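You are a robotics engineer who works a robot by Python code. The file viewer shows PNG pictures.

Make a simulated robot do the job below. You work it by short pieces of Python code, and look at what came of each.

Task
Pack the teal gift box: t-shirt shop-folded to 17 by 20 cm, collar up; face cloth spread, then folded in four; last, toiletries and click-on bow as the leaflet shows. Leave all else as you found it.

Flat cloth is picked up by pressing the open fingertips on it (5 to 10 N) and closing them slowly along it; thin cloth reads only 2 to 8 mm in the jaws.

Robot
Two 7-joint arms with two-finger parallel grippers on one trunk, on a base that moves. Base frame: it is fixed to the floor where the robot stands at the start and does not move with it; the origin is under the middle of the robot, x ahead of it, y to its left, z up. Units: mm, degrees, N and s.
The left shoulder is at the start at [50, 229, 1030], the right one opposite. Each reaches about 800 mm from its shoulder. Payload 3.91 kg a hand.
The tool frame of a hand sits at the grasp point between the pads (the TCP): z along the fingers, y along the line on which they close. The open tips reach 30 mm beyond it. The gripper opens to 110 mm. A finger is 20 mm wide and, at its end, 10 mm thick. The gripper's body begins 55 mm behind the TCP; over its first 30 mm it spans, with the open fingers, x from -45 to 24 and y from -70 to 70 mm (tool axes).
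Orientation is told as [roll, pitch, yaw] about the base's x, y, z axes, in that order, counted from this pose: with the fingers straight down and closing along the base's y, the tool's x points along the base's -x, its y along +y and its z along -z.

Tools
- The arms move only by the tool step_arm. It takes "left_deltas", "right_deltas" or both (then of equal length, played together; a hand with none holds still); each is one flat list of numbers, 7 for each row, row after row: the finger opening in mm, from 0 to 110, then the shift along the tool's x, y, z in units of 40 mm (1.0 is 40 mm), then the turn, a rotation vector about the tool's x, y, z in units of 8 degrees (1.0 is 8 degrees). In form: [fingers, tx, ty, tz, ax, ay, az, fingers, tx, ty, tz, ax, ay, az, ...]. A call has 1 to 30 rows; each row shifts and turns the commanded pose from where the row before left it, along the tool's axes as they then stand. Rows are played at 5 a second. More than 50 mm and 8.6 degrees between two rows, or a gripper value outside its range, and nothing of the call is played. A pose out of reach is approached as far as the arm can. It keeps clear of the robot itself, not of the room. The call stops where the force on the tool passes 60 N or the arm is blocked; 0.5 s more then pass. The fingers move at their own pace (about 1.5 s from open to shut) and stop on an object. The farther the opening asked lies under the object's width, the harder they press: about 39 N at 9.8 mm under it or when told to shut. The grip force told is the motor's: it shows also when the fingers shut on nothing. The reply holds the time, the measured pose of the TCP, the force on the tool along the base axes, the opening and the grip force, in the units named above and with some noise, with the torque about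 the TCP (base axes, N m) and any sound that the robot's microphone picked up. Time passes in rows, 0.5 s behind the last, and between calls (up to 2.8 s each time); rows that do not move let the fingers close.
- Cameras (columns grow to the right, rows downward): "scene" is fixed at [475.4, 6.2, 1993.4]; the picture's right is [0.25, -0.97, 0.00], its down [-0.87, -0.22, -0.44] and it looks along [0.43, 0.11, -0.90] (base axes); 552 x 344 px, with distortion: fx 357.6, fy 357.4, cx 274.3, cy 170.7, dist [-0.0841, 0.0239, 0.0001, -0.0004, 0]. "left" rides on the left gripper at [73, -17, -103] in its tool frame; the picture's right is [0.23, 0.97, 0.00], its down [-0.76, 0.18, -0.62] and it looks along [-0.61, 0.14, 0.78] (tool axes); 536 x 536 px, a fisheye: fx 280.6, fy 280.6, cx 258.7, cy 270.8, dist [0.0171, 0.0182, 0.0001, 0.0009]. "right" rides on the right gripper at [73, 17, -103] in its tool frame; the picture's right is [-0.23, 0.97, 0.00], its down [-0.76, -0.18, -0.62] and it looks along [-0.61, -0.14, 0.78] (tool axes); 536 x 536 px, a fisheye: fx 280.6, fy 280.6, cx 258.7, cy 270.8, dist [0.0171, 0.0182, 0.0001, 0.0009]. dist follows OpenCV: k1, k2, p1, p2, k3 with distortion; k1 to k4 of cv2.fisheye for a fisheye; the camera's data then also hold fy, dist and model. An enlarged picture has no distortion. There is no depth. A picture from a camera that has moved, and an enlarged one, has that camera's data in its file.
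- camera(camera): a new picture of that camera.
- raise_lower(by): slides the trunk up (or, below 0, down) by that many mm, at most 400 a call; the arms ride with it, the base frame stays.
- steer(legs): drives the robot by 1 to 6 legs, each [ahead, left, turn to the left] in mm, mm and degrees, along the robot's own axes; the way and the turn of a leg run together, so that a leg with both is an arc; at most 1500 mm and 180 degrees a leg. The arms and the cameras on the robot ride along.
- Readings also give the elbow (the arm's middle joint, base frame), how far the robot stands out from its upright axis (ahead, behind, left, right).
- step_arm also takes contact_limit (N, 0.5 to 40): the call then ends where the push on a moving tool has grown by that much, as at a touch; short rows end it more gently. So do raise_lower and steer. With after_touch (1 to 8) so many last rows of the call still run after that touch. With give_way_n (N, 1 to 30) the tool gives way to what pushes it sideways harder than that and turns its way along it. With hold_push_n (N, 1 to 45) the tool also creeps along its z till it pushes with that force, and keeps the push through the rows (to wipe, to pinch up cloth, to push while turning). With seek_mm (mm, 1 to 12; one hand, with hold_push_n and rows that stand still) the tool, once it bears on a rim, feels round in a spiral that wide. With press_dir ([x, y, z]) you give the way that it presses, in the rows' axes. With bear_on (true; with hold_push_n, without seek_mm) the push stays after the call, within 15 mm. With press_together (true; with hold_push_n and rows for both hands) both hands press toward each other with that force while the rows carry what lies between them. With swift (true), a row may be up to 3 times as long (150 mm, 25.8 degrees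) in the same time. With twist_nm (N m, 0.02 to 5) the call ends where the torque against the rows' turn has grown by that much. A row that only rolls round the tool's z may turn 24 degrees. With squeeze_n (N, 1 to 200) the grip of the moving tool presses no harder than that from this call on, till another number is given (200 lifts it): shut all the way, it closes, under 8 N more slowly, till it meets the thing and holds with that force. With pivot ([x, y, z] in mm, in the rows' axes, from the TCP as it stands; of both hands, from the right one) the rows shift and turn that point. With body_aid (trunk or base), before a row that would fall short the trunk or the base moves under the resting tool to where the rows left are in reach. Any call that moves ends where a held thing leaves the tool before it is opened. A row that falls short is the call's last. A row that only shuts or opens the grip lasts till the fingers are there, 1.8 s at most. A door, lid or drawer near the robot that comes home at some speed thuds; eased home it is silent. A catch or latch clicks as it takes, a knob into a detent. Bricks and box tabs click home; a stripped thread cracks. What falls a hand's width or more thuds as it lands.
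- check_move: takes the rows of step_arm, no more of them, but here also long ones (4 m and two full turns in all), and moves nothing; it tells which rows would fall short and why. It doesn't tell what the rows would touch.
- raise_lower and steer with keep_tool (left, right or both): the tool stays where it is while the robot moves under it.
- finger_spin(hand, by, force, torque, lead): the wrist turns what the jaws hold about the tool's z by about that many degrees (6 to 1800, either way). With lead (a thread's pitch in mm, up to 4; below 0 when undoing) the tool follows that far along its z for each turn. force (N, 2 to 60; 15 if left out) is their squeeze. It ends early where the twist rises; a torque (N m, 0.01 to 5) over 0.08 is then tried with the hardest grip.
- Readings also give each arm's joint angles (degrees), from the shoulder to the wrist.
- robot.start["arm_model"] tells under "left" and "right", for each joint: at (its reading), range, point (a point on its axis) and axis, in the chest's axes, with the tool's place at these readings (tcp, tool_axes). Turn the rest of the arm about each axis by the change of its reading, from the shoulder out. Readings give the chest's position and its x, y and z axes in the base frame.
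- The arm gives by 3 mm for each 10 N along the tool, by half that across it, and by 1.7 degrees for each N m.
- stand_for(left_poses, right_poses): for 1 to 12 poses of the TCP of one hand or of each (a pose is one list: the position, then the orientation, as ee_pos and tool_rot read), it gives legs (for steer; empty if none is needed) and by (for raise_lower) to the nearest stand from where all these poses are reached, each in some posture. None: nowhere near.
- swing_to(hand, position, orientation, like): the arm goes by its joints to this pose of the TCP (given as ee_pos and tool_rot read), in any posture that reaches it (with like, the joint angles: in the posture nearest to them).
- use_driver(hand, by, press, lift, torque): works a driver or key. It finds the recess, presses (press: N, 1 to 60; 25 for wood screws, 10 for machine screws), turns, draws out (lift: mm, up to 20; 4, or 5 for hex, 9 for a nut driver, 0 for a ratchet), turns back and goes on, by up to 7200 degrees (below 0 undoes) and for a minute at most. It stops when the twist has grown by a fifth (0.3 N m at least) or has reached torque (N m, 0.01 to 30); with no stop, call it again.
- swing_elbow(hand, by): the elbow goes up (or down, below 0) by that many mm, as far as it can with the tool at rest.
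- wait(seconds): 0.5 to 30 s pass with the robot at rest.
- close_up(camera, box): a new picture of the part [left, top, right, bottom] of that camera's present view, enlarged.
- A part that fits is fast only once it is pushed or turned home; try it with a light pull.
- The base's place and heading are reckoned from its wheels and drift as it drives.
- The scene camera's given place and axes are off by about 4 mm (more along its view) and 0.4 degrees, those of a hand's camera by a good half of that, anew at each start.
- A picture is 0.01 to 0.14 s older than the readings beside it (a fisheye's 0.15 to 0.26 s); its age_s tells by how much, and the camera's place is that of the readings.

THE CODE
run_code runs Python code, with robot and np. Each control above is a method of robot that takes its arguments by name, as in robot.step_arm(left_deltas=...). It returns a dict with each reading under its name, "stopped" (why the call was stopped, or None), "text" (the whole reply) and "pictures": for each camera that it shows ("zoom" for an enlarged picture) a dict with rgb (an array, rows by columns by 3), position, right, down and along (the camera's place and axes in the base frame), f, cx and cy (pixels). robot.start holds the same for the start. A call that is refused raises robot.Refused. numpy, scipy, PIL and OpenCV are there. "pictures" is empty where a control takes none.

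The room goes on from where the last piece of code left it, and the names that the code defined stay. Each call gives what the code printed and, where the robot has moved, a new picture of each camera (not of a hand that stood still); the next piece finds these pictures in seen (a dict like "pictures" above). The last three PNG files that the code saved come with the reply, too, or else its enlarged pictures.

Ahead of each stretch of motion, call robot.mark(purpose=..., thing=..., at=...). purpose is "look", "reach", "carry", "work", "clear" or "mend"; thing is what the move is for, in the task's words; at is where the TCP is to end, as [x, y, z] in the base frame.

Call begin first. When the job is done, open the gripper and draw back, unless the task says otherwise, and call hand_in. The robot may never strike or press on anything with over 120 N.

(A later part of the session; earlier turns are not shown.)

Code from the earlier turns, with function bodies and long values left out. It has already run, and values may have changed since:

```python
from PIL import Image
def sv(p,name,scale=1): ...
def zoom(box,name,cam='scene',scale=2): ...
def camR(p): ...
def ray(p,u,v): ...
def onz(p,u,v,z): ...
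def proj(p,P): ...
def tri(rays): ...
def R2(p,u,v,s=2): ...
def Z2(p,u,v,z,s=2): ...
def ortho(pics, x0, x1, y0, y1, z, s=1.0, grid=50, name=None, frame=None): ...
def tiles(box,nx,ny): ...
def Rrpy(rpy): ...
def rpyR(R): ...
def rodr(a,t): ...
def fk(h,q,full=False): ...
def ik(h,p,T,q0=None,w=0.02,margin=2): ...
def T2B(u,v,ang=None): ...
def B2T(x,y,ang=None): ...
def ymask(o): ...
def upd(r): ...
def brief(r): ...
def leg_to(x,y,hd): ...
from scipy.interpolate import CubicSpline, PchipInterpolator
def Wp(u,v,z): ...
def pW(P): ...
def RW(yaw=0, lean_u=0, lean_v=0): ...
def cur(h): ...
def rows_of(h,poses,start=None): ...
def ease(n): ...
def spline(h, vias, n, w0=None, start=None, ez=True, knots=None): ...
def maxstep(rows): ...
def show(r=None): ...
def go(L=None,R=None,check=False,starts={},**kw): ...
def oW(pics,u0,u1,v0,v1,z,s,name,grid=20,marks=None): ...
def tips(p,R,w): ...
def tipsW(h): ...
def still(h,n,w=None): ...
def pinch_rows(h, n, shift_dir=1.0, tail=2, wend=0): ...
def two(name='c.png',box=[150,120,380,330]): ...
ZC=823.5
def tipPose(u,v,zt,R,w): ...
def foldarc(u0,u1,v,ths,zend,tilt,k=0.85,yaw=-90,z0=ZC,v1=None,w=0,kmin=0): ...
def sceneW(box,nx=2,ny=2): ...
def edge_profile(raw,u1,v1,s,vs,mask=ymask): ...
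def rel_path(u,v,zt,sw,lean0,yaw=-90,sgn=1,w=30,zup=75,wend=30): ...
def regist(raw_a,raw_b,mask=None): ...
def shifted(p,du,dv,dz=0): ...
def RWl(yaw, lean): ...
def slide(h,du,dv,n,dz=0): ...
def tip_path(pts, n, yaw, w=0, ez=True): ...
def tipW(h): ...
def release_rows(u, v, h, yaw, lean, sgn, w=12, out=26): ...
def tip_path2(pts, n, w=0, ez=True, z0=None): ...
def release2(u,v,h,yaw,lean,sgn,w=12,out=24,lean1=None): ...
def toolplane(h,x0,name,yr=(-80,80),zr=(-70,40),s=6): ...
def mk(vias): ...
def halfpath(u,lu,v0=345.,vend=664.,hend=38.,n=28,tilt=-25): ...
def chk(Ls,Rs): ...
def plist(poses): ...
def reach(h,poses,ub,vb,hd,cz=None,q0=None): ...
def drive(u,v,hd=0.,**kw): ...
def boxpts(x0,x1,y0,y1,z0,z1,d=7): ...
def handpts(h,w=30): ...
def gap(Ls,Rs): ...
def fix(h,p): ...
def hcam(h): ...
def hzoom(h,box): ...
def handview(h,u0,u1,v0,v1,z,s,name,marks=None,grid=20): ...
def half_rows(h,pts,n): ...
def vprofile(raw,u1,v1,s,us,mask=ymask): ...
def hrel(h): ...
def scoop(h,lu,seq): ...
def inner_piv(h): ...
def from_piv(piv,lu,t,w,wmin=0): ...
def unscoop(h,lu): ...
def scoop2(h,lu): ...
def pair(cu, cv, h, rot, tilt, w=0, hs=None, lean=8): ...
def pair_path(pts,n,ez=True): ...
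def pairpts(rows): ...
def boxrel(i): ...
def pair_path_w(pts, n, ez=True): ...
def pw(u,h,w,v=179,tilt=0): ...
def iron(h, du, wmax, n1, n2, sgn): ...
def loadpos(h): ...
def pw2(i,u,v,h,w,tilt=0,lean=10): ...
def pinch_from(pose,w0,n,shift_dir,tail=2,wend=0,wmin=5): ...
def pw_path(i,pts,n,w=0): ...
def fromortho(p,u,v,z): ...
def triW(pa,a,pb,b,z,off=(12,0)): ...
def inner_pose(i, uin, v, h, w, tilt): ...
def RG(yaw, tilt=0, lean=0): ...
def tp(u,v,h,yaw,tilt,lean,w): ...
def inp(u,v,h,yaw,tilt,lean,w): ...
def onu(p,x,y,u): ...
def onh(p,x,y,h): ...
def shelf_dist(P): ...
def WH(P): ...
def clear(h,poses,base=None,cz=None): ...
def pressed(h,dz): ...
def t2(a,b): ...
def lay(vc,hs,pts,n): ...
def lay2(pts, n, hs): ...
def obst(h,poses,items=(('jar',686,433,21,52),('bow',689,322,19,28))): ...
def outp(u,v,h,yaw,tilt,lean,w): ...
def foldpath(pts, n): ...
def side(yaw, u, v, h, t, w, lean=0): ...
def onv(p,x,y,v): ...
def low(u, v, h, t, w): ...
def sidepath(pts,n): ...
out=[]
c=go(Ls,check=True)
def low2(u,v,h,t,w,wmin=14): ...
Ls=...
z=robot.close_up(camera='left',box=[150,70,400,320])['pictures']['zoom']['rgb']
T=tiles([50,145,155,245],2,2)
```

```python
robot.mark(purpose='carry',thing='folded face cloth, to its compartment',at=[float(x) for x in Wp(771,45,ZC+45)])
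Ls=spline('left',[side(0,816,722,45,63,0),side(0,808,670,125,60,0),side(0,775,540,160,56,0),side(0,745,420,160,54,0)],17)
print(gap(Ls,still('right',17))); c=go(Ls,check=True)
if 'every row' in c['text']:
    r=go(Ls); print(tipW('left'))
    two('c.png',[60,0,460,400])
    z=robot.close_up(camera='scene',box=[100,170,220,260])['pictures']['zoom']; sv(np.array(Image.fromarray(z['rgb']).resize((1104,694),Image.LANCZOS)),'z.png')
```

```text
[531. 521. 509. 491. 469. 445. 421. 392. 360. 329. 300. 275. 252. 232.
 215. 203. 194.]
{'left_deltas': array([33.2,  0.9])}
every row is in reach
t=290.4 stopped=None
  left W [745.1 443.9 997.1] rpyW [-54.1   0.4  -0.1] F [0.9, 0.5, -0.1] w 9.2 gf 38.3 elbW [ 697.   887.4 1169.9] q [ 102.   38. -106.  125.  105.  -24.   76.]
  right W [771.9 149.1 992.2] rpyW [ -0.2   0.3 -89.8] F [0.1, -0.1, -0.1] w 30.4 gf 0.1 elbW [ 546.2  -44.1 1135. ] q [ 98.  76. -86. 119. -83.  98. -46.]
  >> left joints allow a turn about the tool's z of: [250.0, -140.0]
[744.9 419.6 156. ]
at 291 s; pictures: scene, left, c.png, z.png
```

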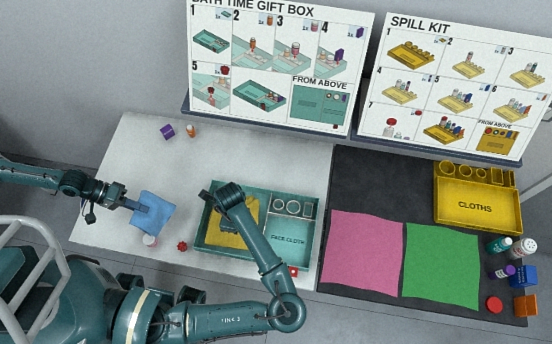

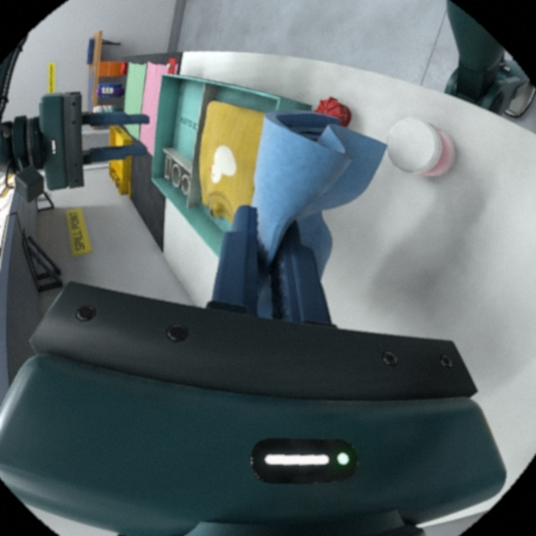

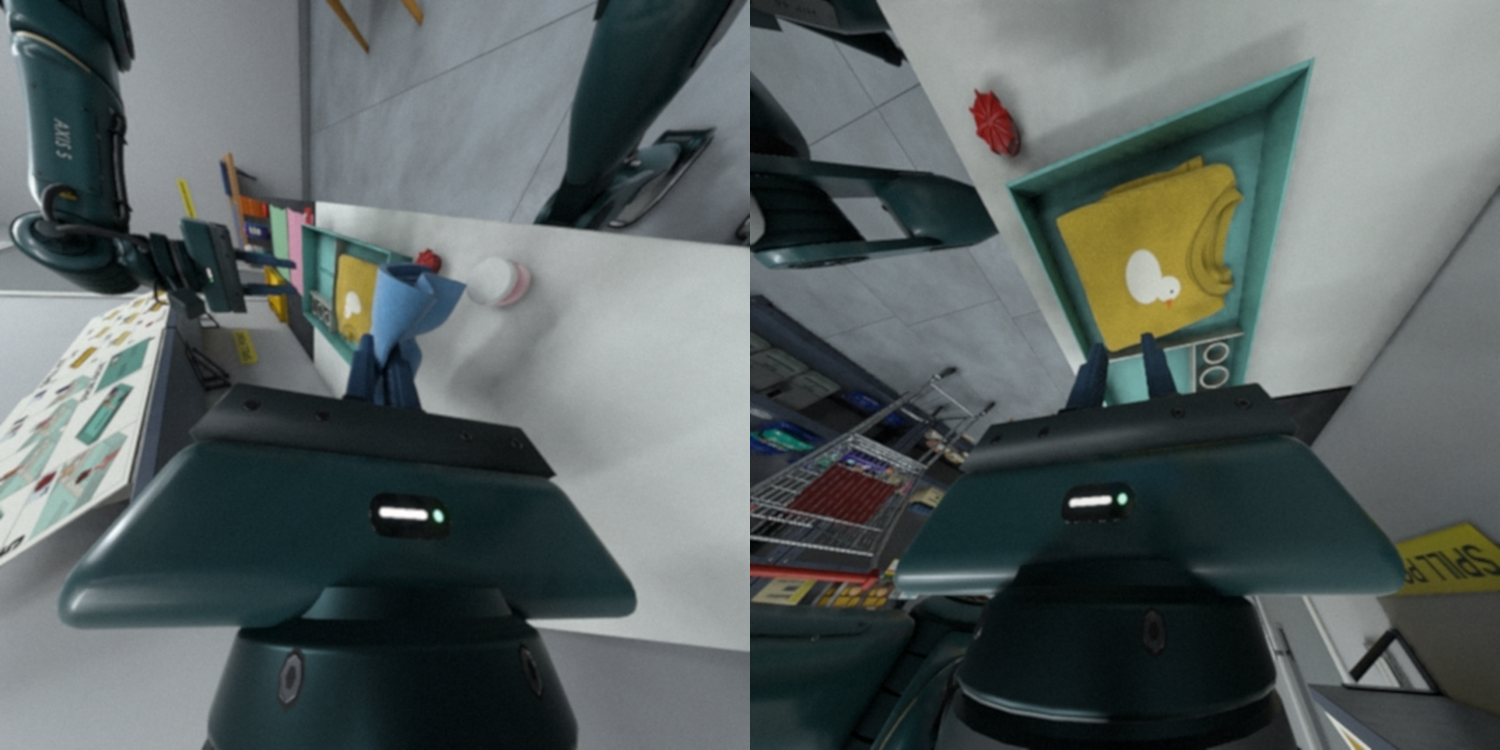

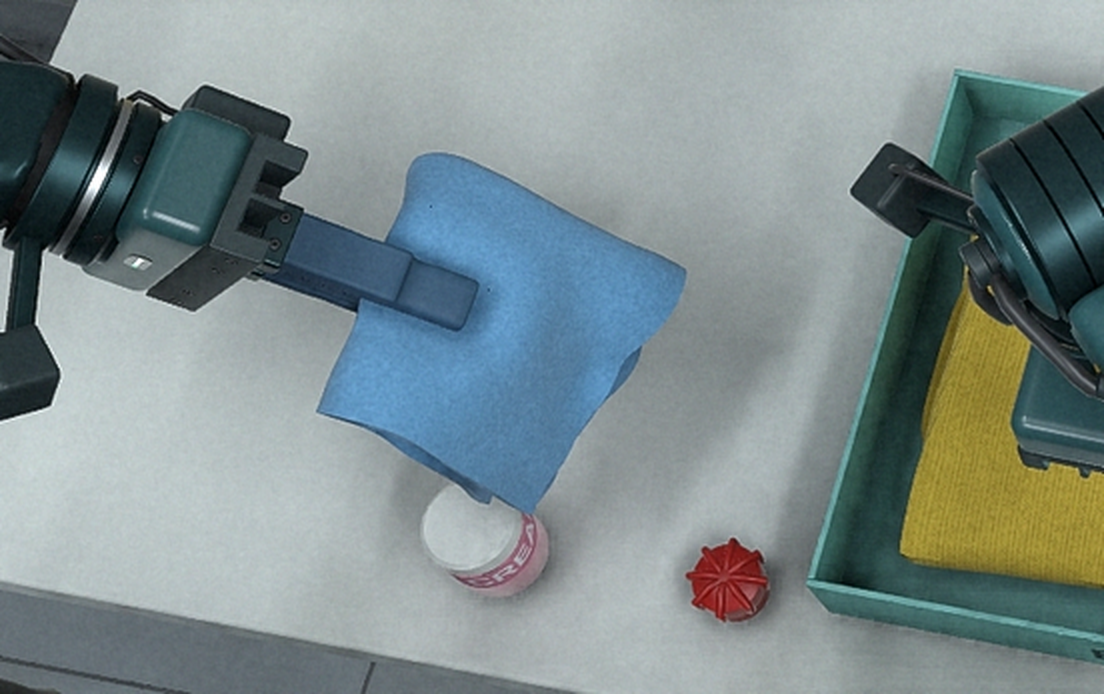

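```python
r=drive(436,92,0.2)
print(tipW('left'))
z=robot.close_up(camera='left',box=[170,60,430,320])['pictures']['zoom']['rgb']; sv(np.array(Image.fromarray(z).resize((900,900),Image.LANCZOS)),'c.png')
z=robot.close_up(camera='scene',box=[235,185,355,285])['pictures']['zoom']; sv(np.array(Image.fromarray(z['rgb']).resize((1104,694),Image.LANCZOS)),'z.png')
toolplane('left',55,'t.png',yr=(-60,130),zr=(-30,150),s=5)
```

```text
t=295.3 stopped=None
  left W [782.6  47.1 997.1] rpyW [-53.9   0.5  -0.2] F [0.2, 0.4, -0.3] w 9.2 gf 38.9 elbW [ 735.9  489.9 1171.1] q [ 102.   38. -106.  125.  105.  -25.   76.]
  right W [ 808.6 -247.9  992.4] rpyW [ -0.2   0.3 -90. ] F [-0.4, -0.4, 0.2] w 30.4 gf 0.1 elbW [ 583.1 -441.1 1135. ] q [ 98.  76. -86. 119. -83.  98. -46.]
  base W [438.3  86.5] hd 0.4
[782.4  22.8 155.9]
at 296 s; pictures: scene, right, left, c.png, z.png, t.png
```

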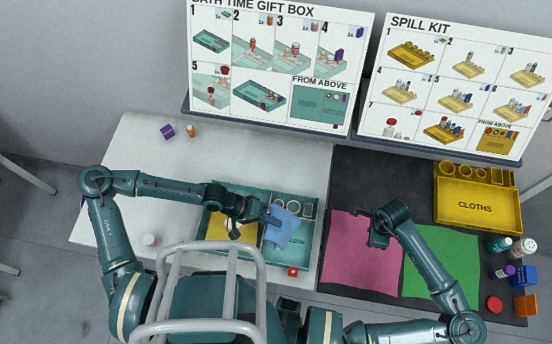

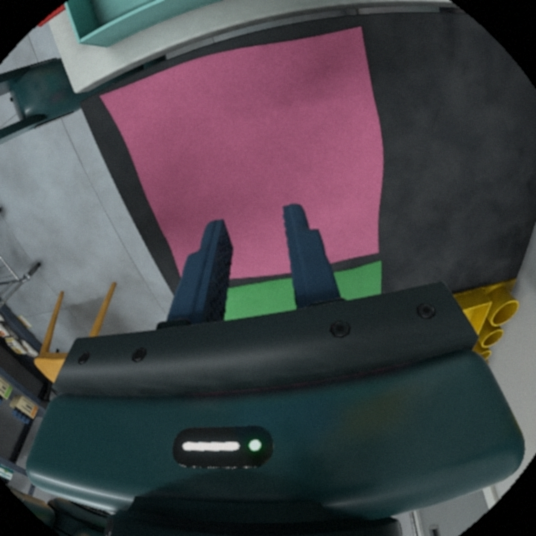

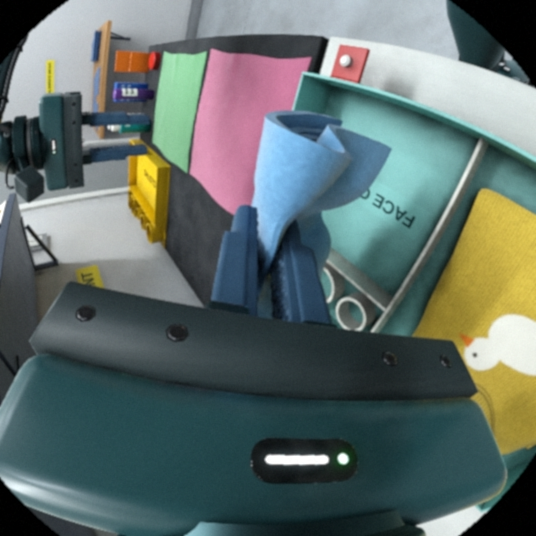

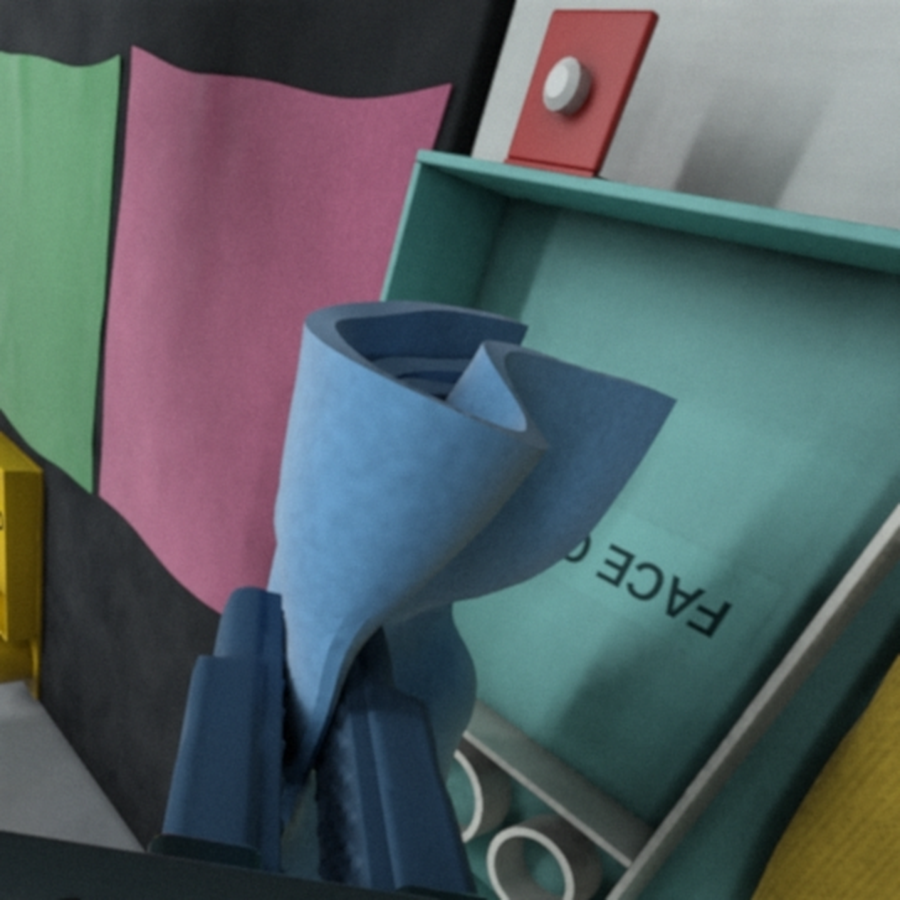

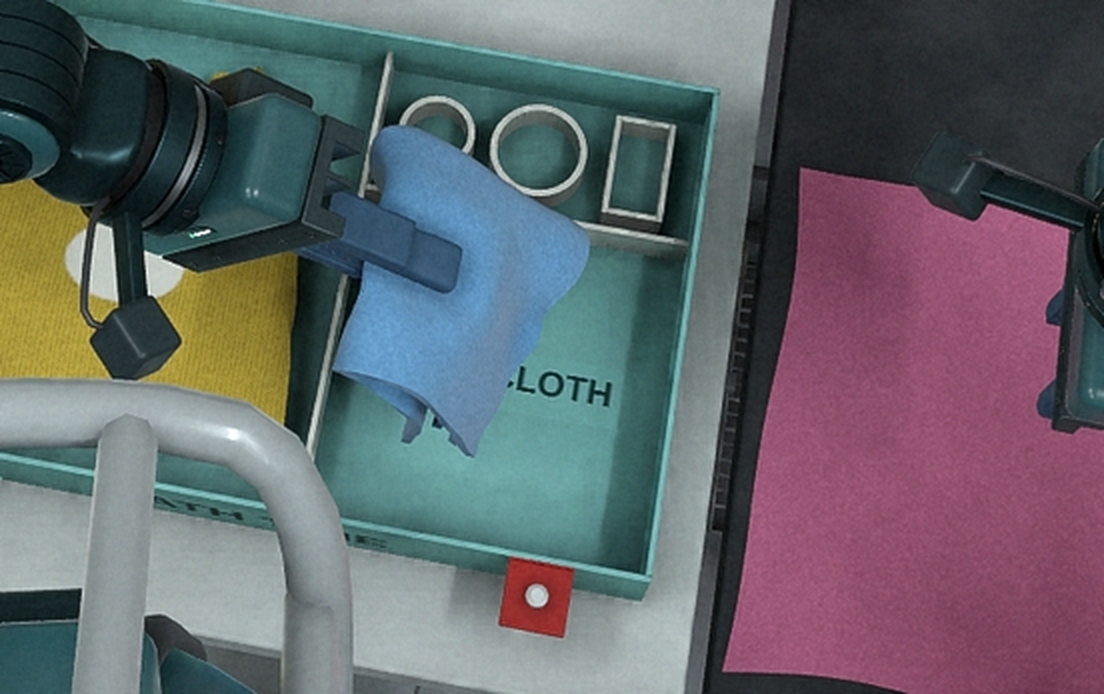

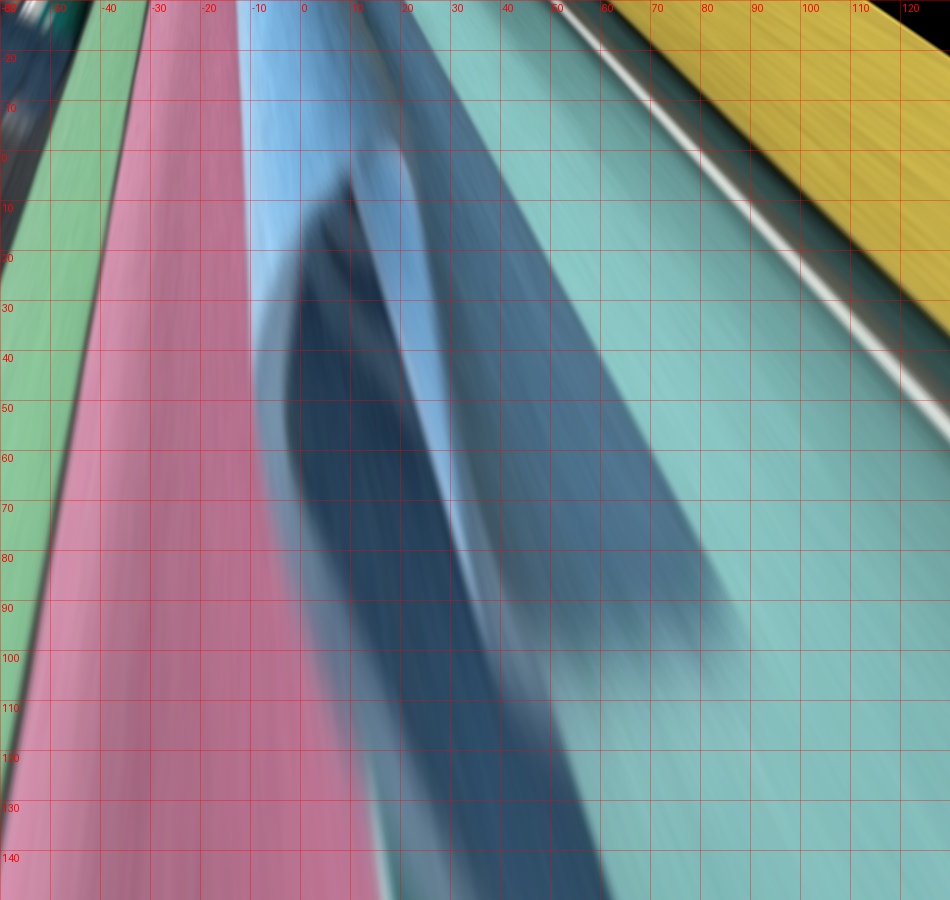

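```python
zl=hzoom('left',[170,60,430,320]); k=zl['rgb'].shape[1]/900
zs=robot.close_up(camera='scene',box=[235,185,355,285])['pictures']['zoom']
def tls(a,b,off=(0,0)):
    o,d=ray(zs,b[0]/2,b[1]/2); P,e=tri([ray(zl,a[0]*k,a[1]*k),(o-Wp(off[0],off[1],0),d)]); return WH(P[None])[0].round(1),np.round(e,1)
p,R=cur('left'); P=p+R[:,2]*30-R[:,1]*(9.2/2+1+8); print('upper fingertip',WH(P[None]), proj(zs,P)*2, 'seen about (457,270)', onh(zs,457/2,270/2,WH(P[None])[0,2]))
off=(12,0)
print('bottom corner',tls((675,400),(405,441),off),'top corner',tls((527,326),(472,456),off),'crease end',tls((545,447),(335,373),off))
print('stud',tls((562,84),(537,594),off),'box corner',tls((418,152),(650,578),off))
pl=hcam('left')
print('floor corner',onh(zl,505*k,198*k,0.5),'wall corner',onh(zl,418*k,152*k,45.5),'divider front',onh(pl,484,141,30),'divider cross',onh(zl,632*k,862*k,30))
T=tiles([245,185,335,285],2,2); oW(T,660,960,-120,120,ZC+30,4,'s.png')
a,pl=handview('left',650,960,-120,120,ZC+30,3.5,'l.png')
```

```text
upper fingertip [[782.4  14.8 166.9]] [451.8 285.3] seen about (457,270) [789.4  13.8 166.9]
bottom corner (array([727.5,  26.9,  58.4]), array([0.3, 0.3])) top corner (array([721.6,  -5. ,  81.5]), array([1., 1.])) crease end (array([729.6,  57.2, 151.3]), array([1.5, 1.5]))
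stud (array([672.9, -44. ,  51.8]), array([0.9, 0.9])) box corner (array([690.6, -93. ,  47.6]), array([1.4, 1.4]))
floor corner [694.5 -94.    0.5] wall corner [691.7 -95.9  45.5] divider front [692.9  77.   30. ] divider cross [854.9  76.8  30. ]
at 296 s; pictures: s.png, l.png
```

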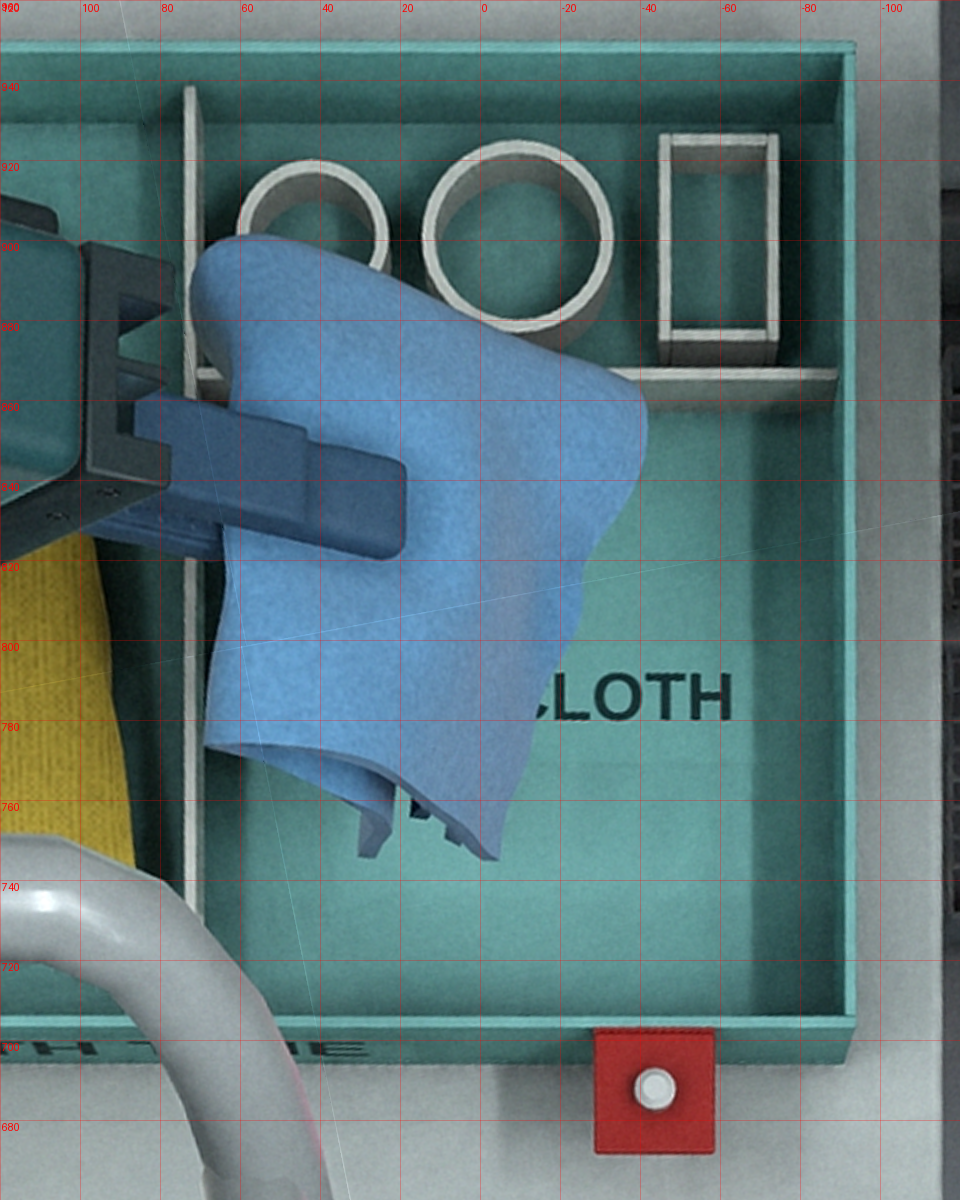

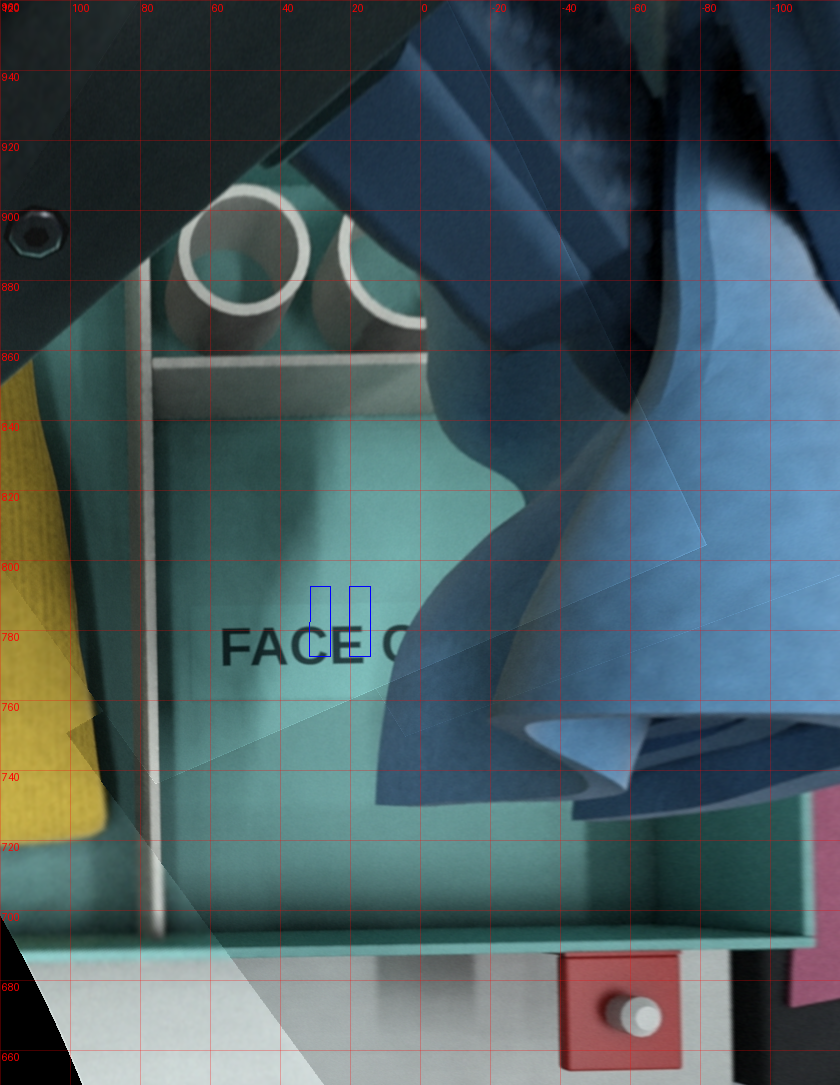

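```python
Ls=spline('left',[side(0,775,-5,140,36,0),side(0,771,-30,120,20,0),side(0,771,-56,113,12,0)],10)
print(gap(Ls,still('right',10))); c=go(Ls,check=True)
if 'every row' in c['text']:
    r=go(Ls); print(tipW('left'))
    zl=hzoom('left',[150,40,430,320]); k=zl['rgb'].shape[1]/900; sv(np.array(Image.fromarray(zl['rgb']).resize((900,900),Image.LANCZOS)),'c.png')
    zs=robot.close_up(camera='scene',box=[235,185,355,285])['pictures']['zoom']; sv(np.array(Image.fromarray(zs['rgb']).resize((1104,694),Image.LANCZOS)),'z.png')
```

```text
[192. 180. 165. 149. 132. 117. 104.  89.  72.  59.]
{'left_deltas': array([13.8,  5.5])}
every row is in reach
t=298.2 stopped=None
  left W [770.3 -50.1 966. ] rpyW [-12.    0.    0.1] F [0.6, 0.1, -0.1] w 8.9 gf 38.4 elbW [ 765.9  272.7 1251.2] q [ 116.   -4. -108.   98.  114.  -57.   93.]
  right W [ 808.6 -248.3  992.3] rpyW [ -0.2   0.3 -90. ] F [0.3, -0.4, 0.4] w 30.4 gf 0.1 elbW [ 583.1 -441.1 1135. ] q [ 98.  76. -86. 119. -83.  98. -46.]
  >> left joints allow a turn about the tool's z of: [270.0, -110.0]
[770.3 -56.4 113.2]
at 299 s; pictures: scene, left, c.png, z.png
```

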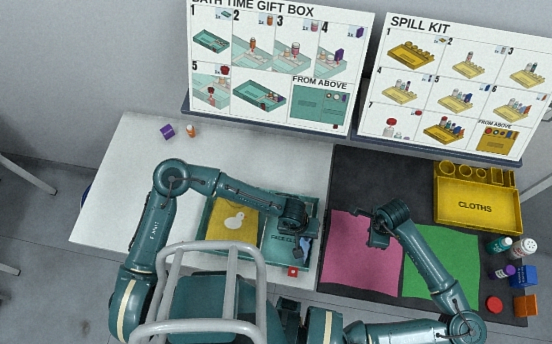

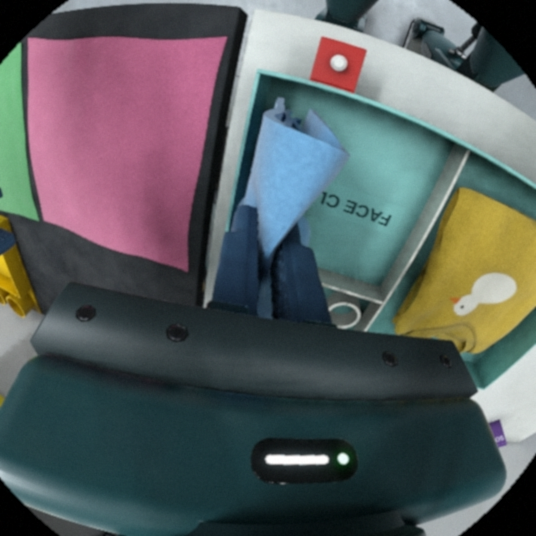

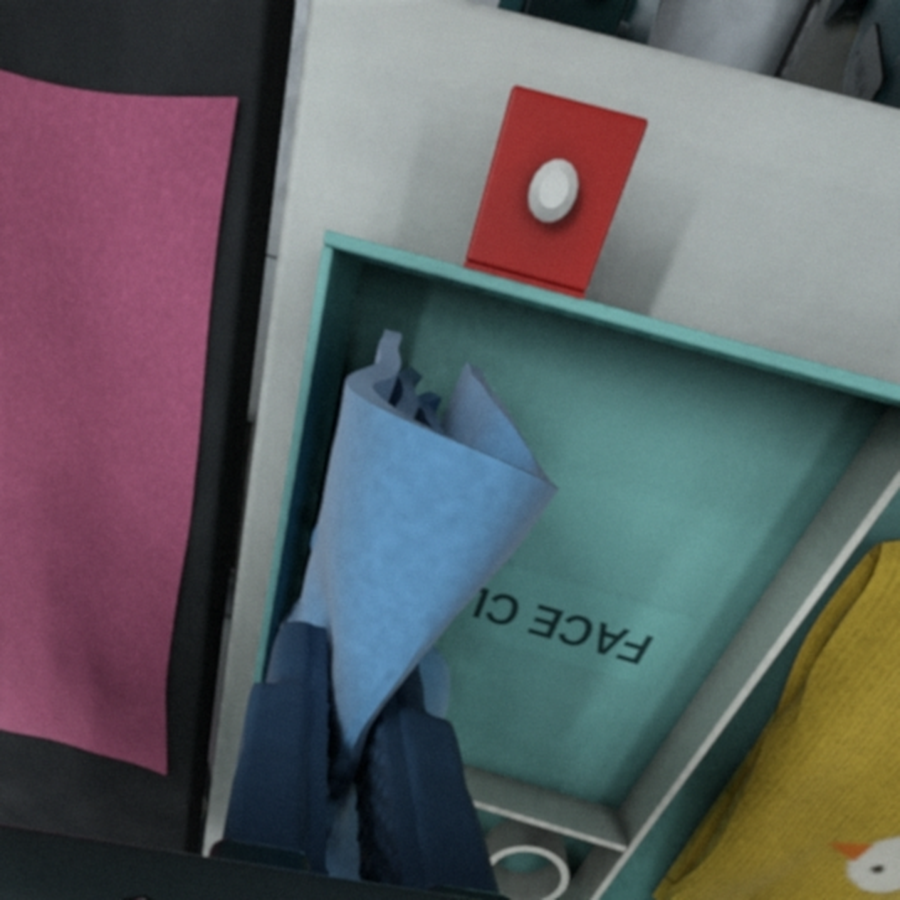

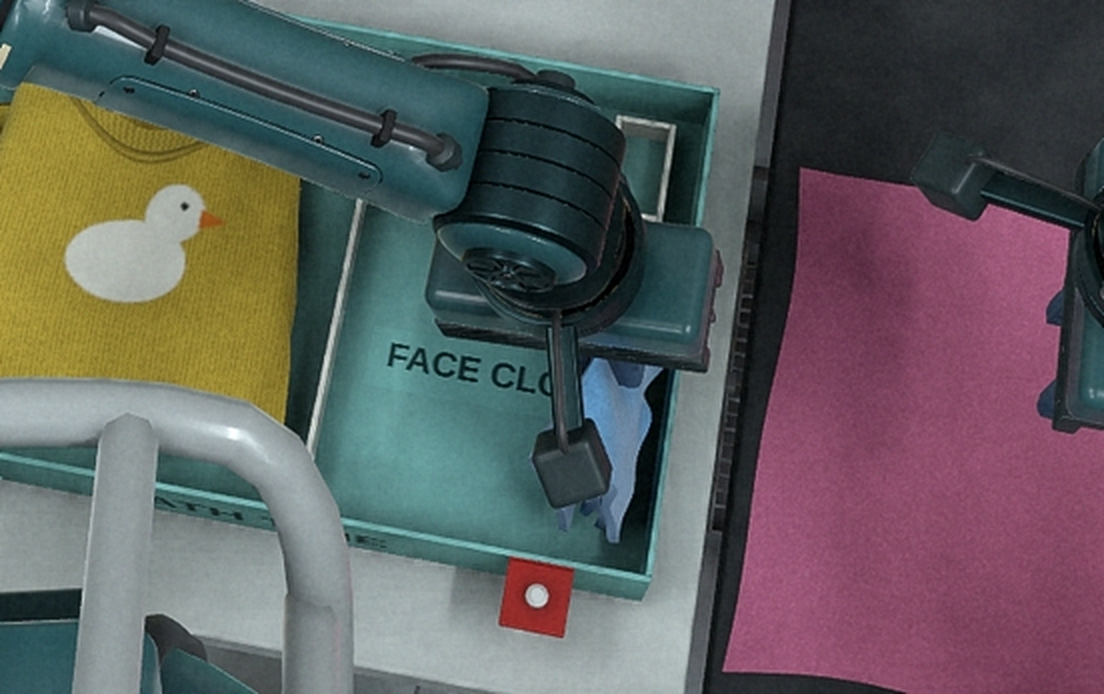

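```python
print('bottom',tls((468,365),(565,530),off),'top',tls((393,332),(613,541),off))
pts=[[770.3,-56.4,113.2,12],[771,-68,106,13],[771,-70,97,15],[771,-52,84,22],[771,-24,62,30],[771,2,38,34],[771,21,16,35]]
pts=np.array(pts,float); k_=np.r_[0,np.cumsum(np.linalg.norm(np.diff(pts[:,:3],axis=0),axis=1)*np.array([1.5,1.8,1.2,1,1,1]))]; k_/=k_[-1]
q=PchipInterpolator(k_,pts)(np.arange(1,18)/17)
Ls=[side(0,a[0],a[1],a[2],a[3],0) for a in q]
def boxclear(h,poses):
    out=[]
    for p,R,w in poses:
        P=WH(p+handpts(h,max(w,9))@R.T)
        def bd(lo,hi): return np.linalg.norm(np.maximum(np.maximum(np.array(lo)-P,P-np.array(hi)),0),axis=1).min()
        out.append([round(x) for x in (bd([690,71,0],[930,75,31]),bd([688,-94,0],[693,285,46]),bd([688,-94,0],[933,-89,46]),bd([710,86,0],[915,265,30]),P[:,2].min())])
    return np.array(out).min(0)
print(gap(Ls,still('right',17)),boxclear('left',Ls)); c=go(Ls,check=True)
if 'every row' in c['text']:
    r=go(Ls); print(tipW('left'))
    zl=hzoom('left',[110,40,410,340]); k=zl['rgb'].shape[1]/900; sv(np.array(Image.fromarray(zl['rgb']).resize((900,900),Image.LANCZOS)),'c.png')
    T=tiles([245,185,335,285],2,2); oW(T,660,960,-120,120,ZC+12,4,'s.png')
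```

```text
bottom (array([711.9, -50.8,   8. ]), array([1.7, 1.7])) top (array([709.6, -74.7,  12.8]), array([0.6, 0.6]))
[ 54.  53.  55.  60.  71.  86. 100. 114. 128. 142. 154. 166. 177. 188.
 198. 208. 217.] [14 54 49 15  5]
{'left_deltas': array([11. ,  2.8])}
every row is in reach
t=302.8 stopped=None
  left W [771.5  38.5 864.4] rpyW [-35.4   0.1   0.1] F [0.8, -0.9, 1.9] w 9.2 gf 38.6 elbW [ 778.   399.2 1186. ] q [ 104.   19. -126.  119.   78.  -22.  104.]
  right W [ 808.7 -248.4  992.2] rpyW [ -0.2   0.3 -90. ] F [0.3, -0.5, 0.1] w 30.4 gf 0.1 elbW [ 582.2 -442.  1136. ] q [ 98.  76. -86. 120. -83.  98. -46.]
  >> left joints allow a turn about the tool's z of: [360.0, -80.0]
[771.5  21.1  16.4]
at 303 s; pictures: scene, left, c.png, s.png
```

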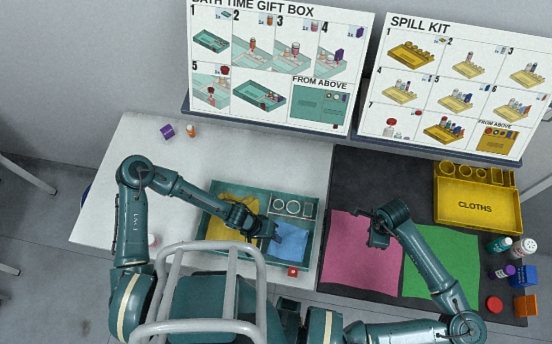

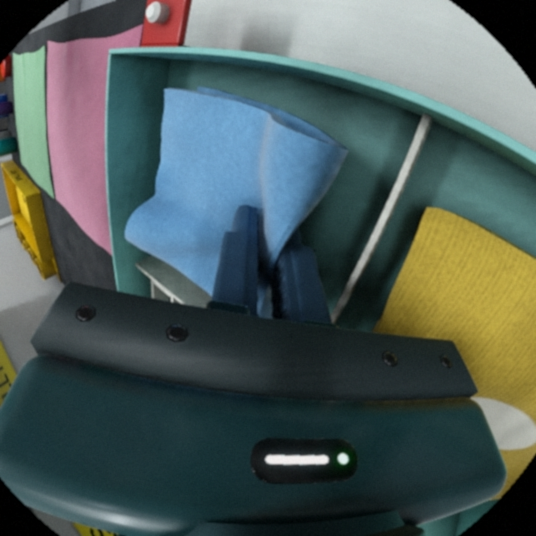

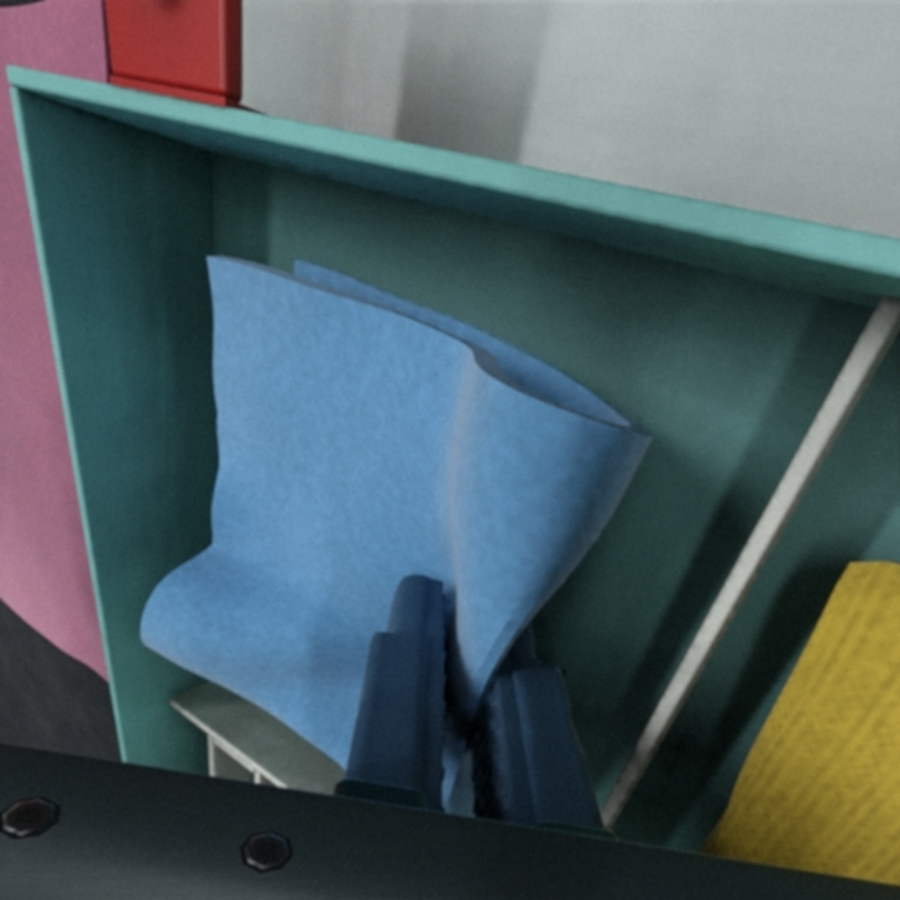

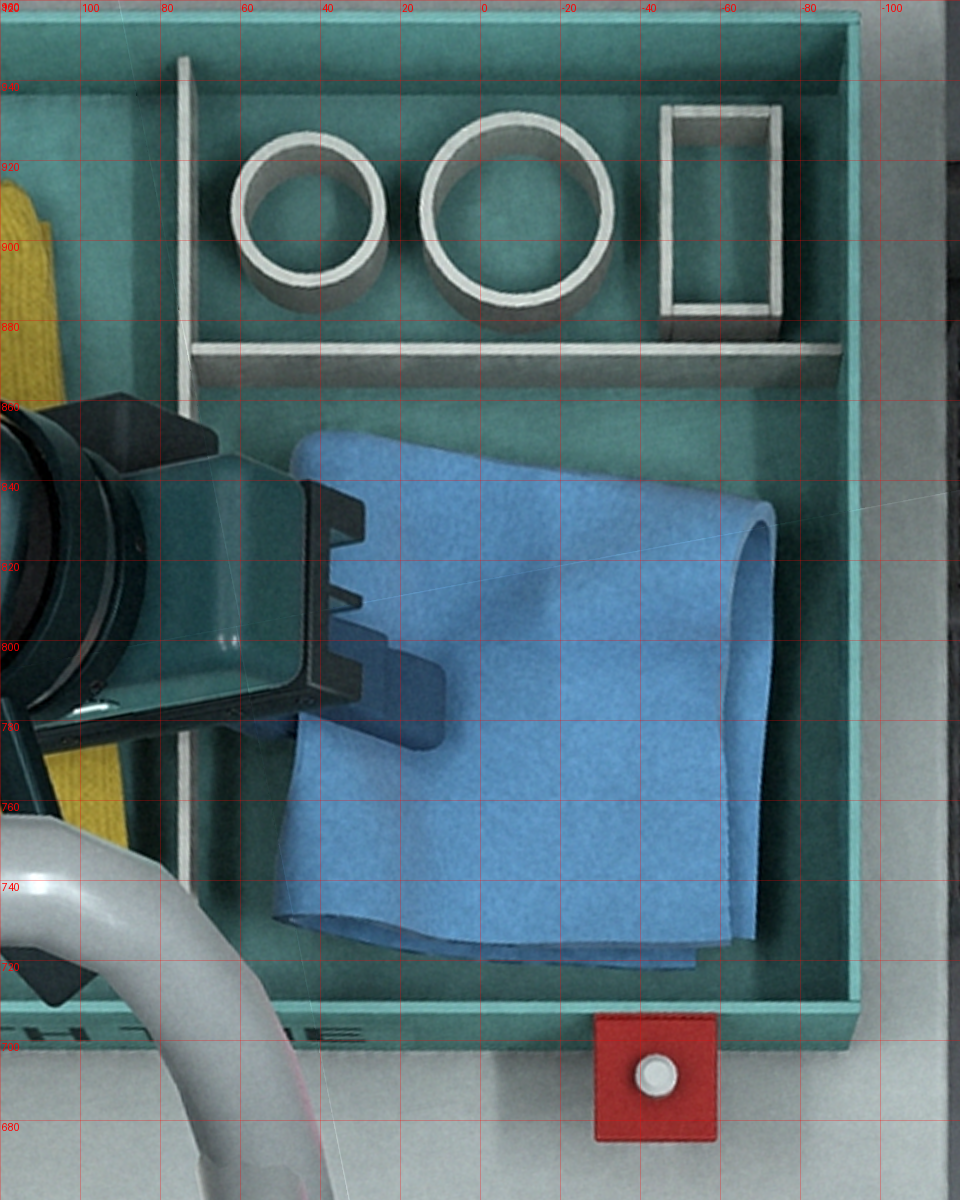

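```python
robot.mark(purpose='clear',thing='face cloth in its compartment',at=[float(x) for x in Wp(771,40,ZC+90)])
p,R=cur('left'); q0=WH((p+R[:,2]*30+R[:,1]*4.6)[None])[0]; print(q0)
rows=[(25,12.5,35,16),(27,11.5,33,26),(33,10.5,28,34),(41,10,21,38),(48,11,14,40),(52,15,9,42),(53,24,7,44),(53,38,6,44),(54,55,5,44),(56,70,4,44)]
Ls=[low2(771.5,a[0],a[1],a[2],a[3],wmin=9) for a in rows]
print(boxclear('left',Ls),[boxclear('left',[x])[0] for x in Ls]); c=go(Ls,check=True)
if 'every row' in c['text']:
    r=go(Ls); print(tipW('left'))
    zl=hzoom('left',[110,40,410,340]); k=zl['rgb'].shape[1]/900; sv(np.array(Image.fromarray(zl['rgb']).resize((900,900),Image.LANCZOS)),'c.png')
    T=tiles([245,185,335,285],2,2); oW(T,660,960,-120,120,ZC+12,4,'s.png')
```

```text
[771.5  24.8  13.8]
[ 3 55 80 17  4] [np.int64(13), np.int64(12), np.int64(10), np.int64(7), np.int64(4), np.int64(3), np.int64(3), np.int64(7), np.int64(23), np.int64(38)]
{'left_deltas': array([16.7,  7. ])}
every row is in reach
t=305.4 stopped=None
  left W [772.2  36.2 924.4] rpyW [-3.5  0.1 -0.1] F [0.4, 0.4, -0.2] w 44.2 gf 0.1 elbW [ 765.5  312.8 1256.9] q [ 118.    3. -116.  108.  112.  -57.   92.]
  right W [ 808.8 -248.3  992.3] rpyW [ -0.2   0.3 -90. ] F [0.2, -0.6, 0.4] w 30.4 gf 0.1 elbW [ 583.1 -441.  1134. ] q [ 98.  76. -86. 119. -83.  99. -46.]
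  >> left joints allow a turn about the tool's z of: [270.0, -110.0]
[772.1  34.4  71. ]
at 305 s; pictures: scene, left, c.png, s.png
```

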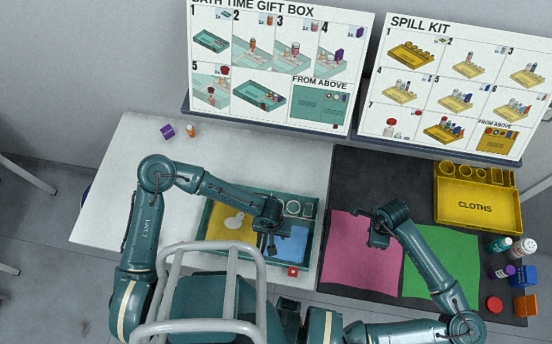

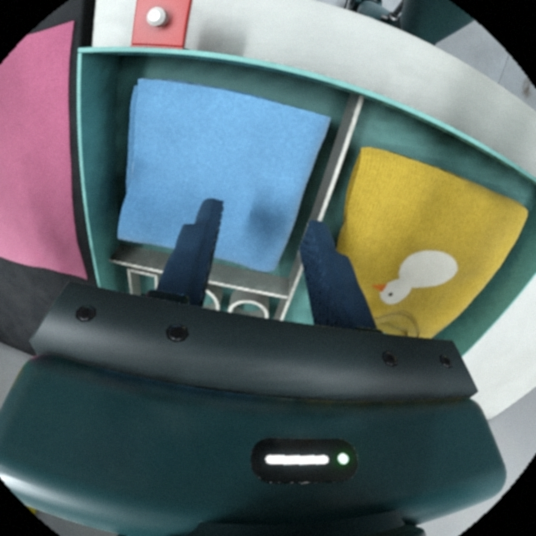

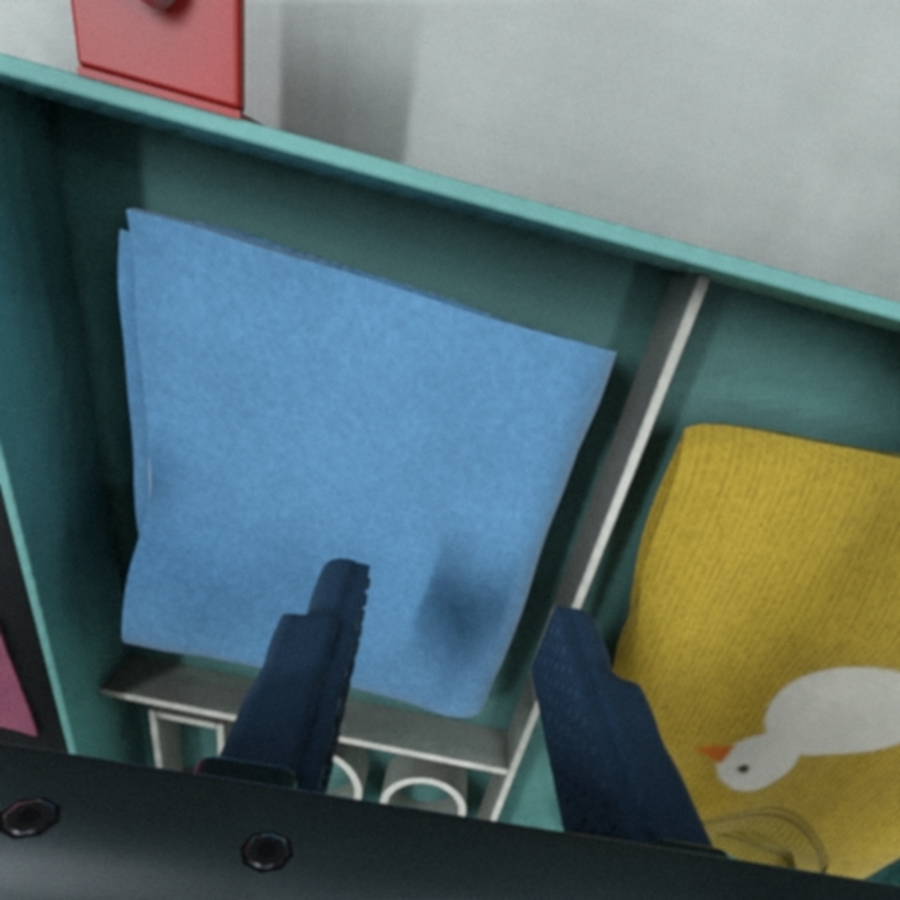

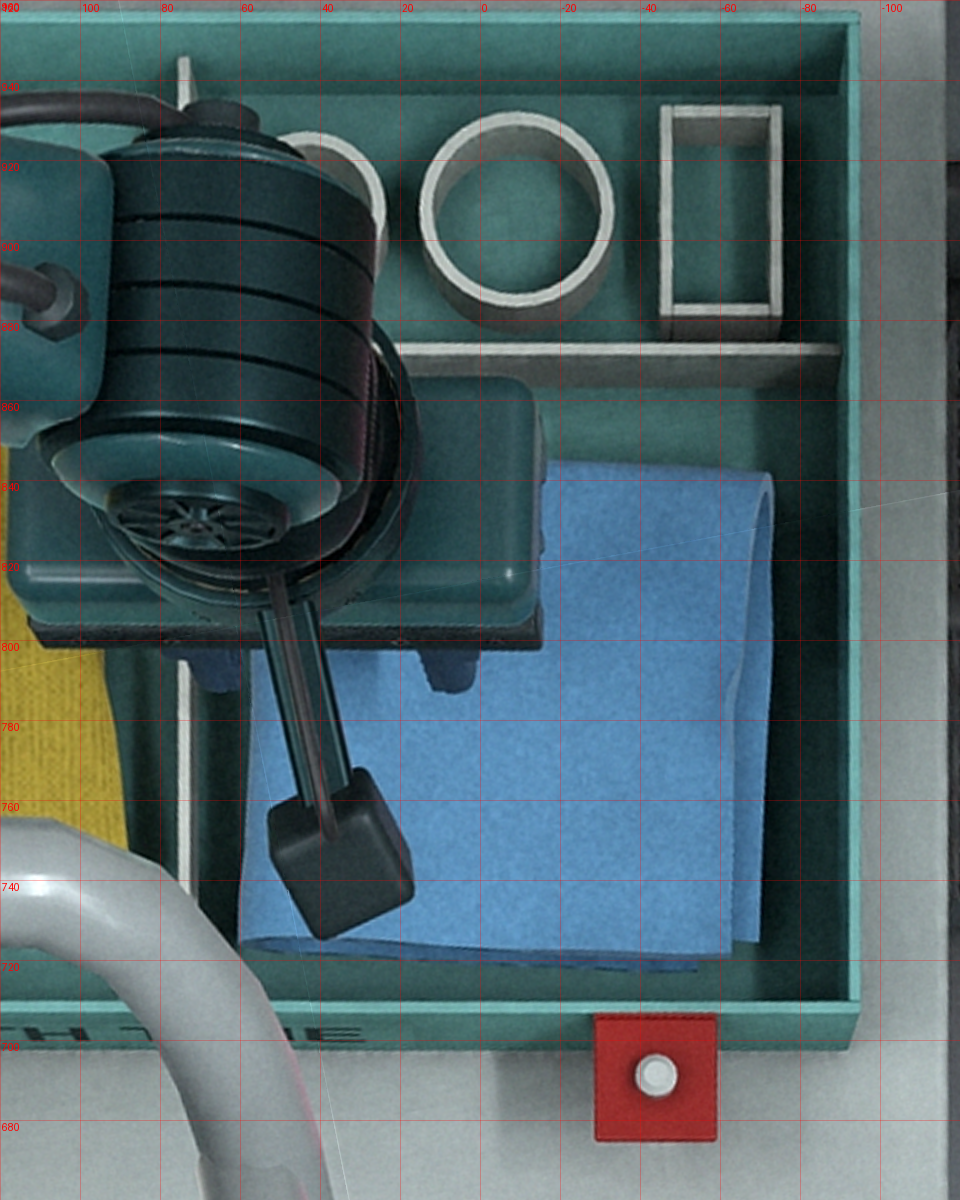

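```python
def zz(box,name,s=2):
    z=robot.close_up(camera='scene',box=box)['pictures']['zoom']; im=Image.fromarray(z['rgb']); im=im.resize((int(im.width*s),int(im.height*s)),Image.LANCZOS); im.save(name); return z
zz([228,8,372,98],'a.png',2.4); zz([188,62,308,137],'b.png',2.4); zz([282,78,362,135],'c.png',2);
```

```text
at 305 s; pictures: a.png, b.png, c.png
```

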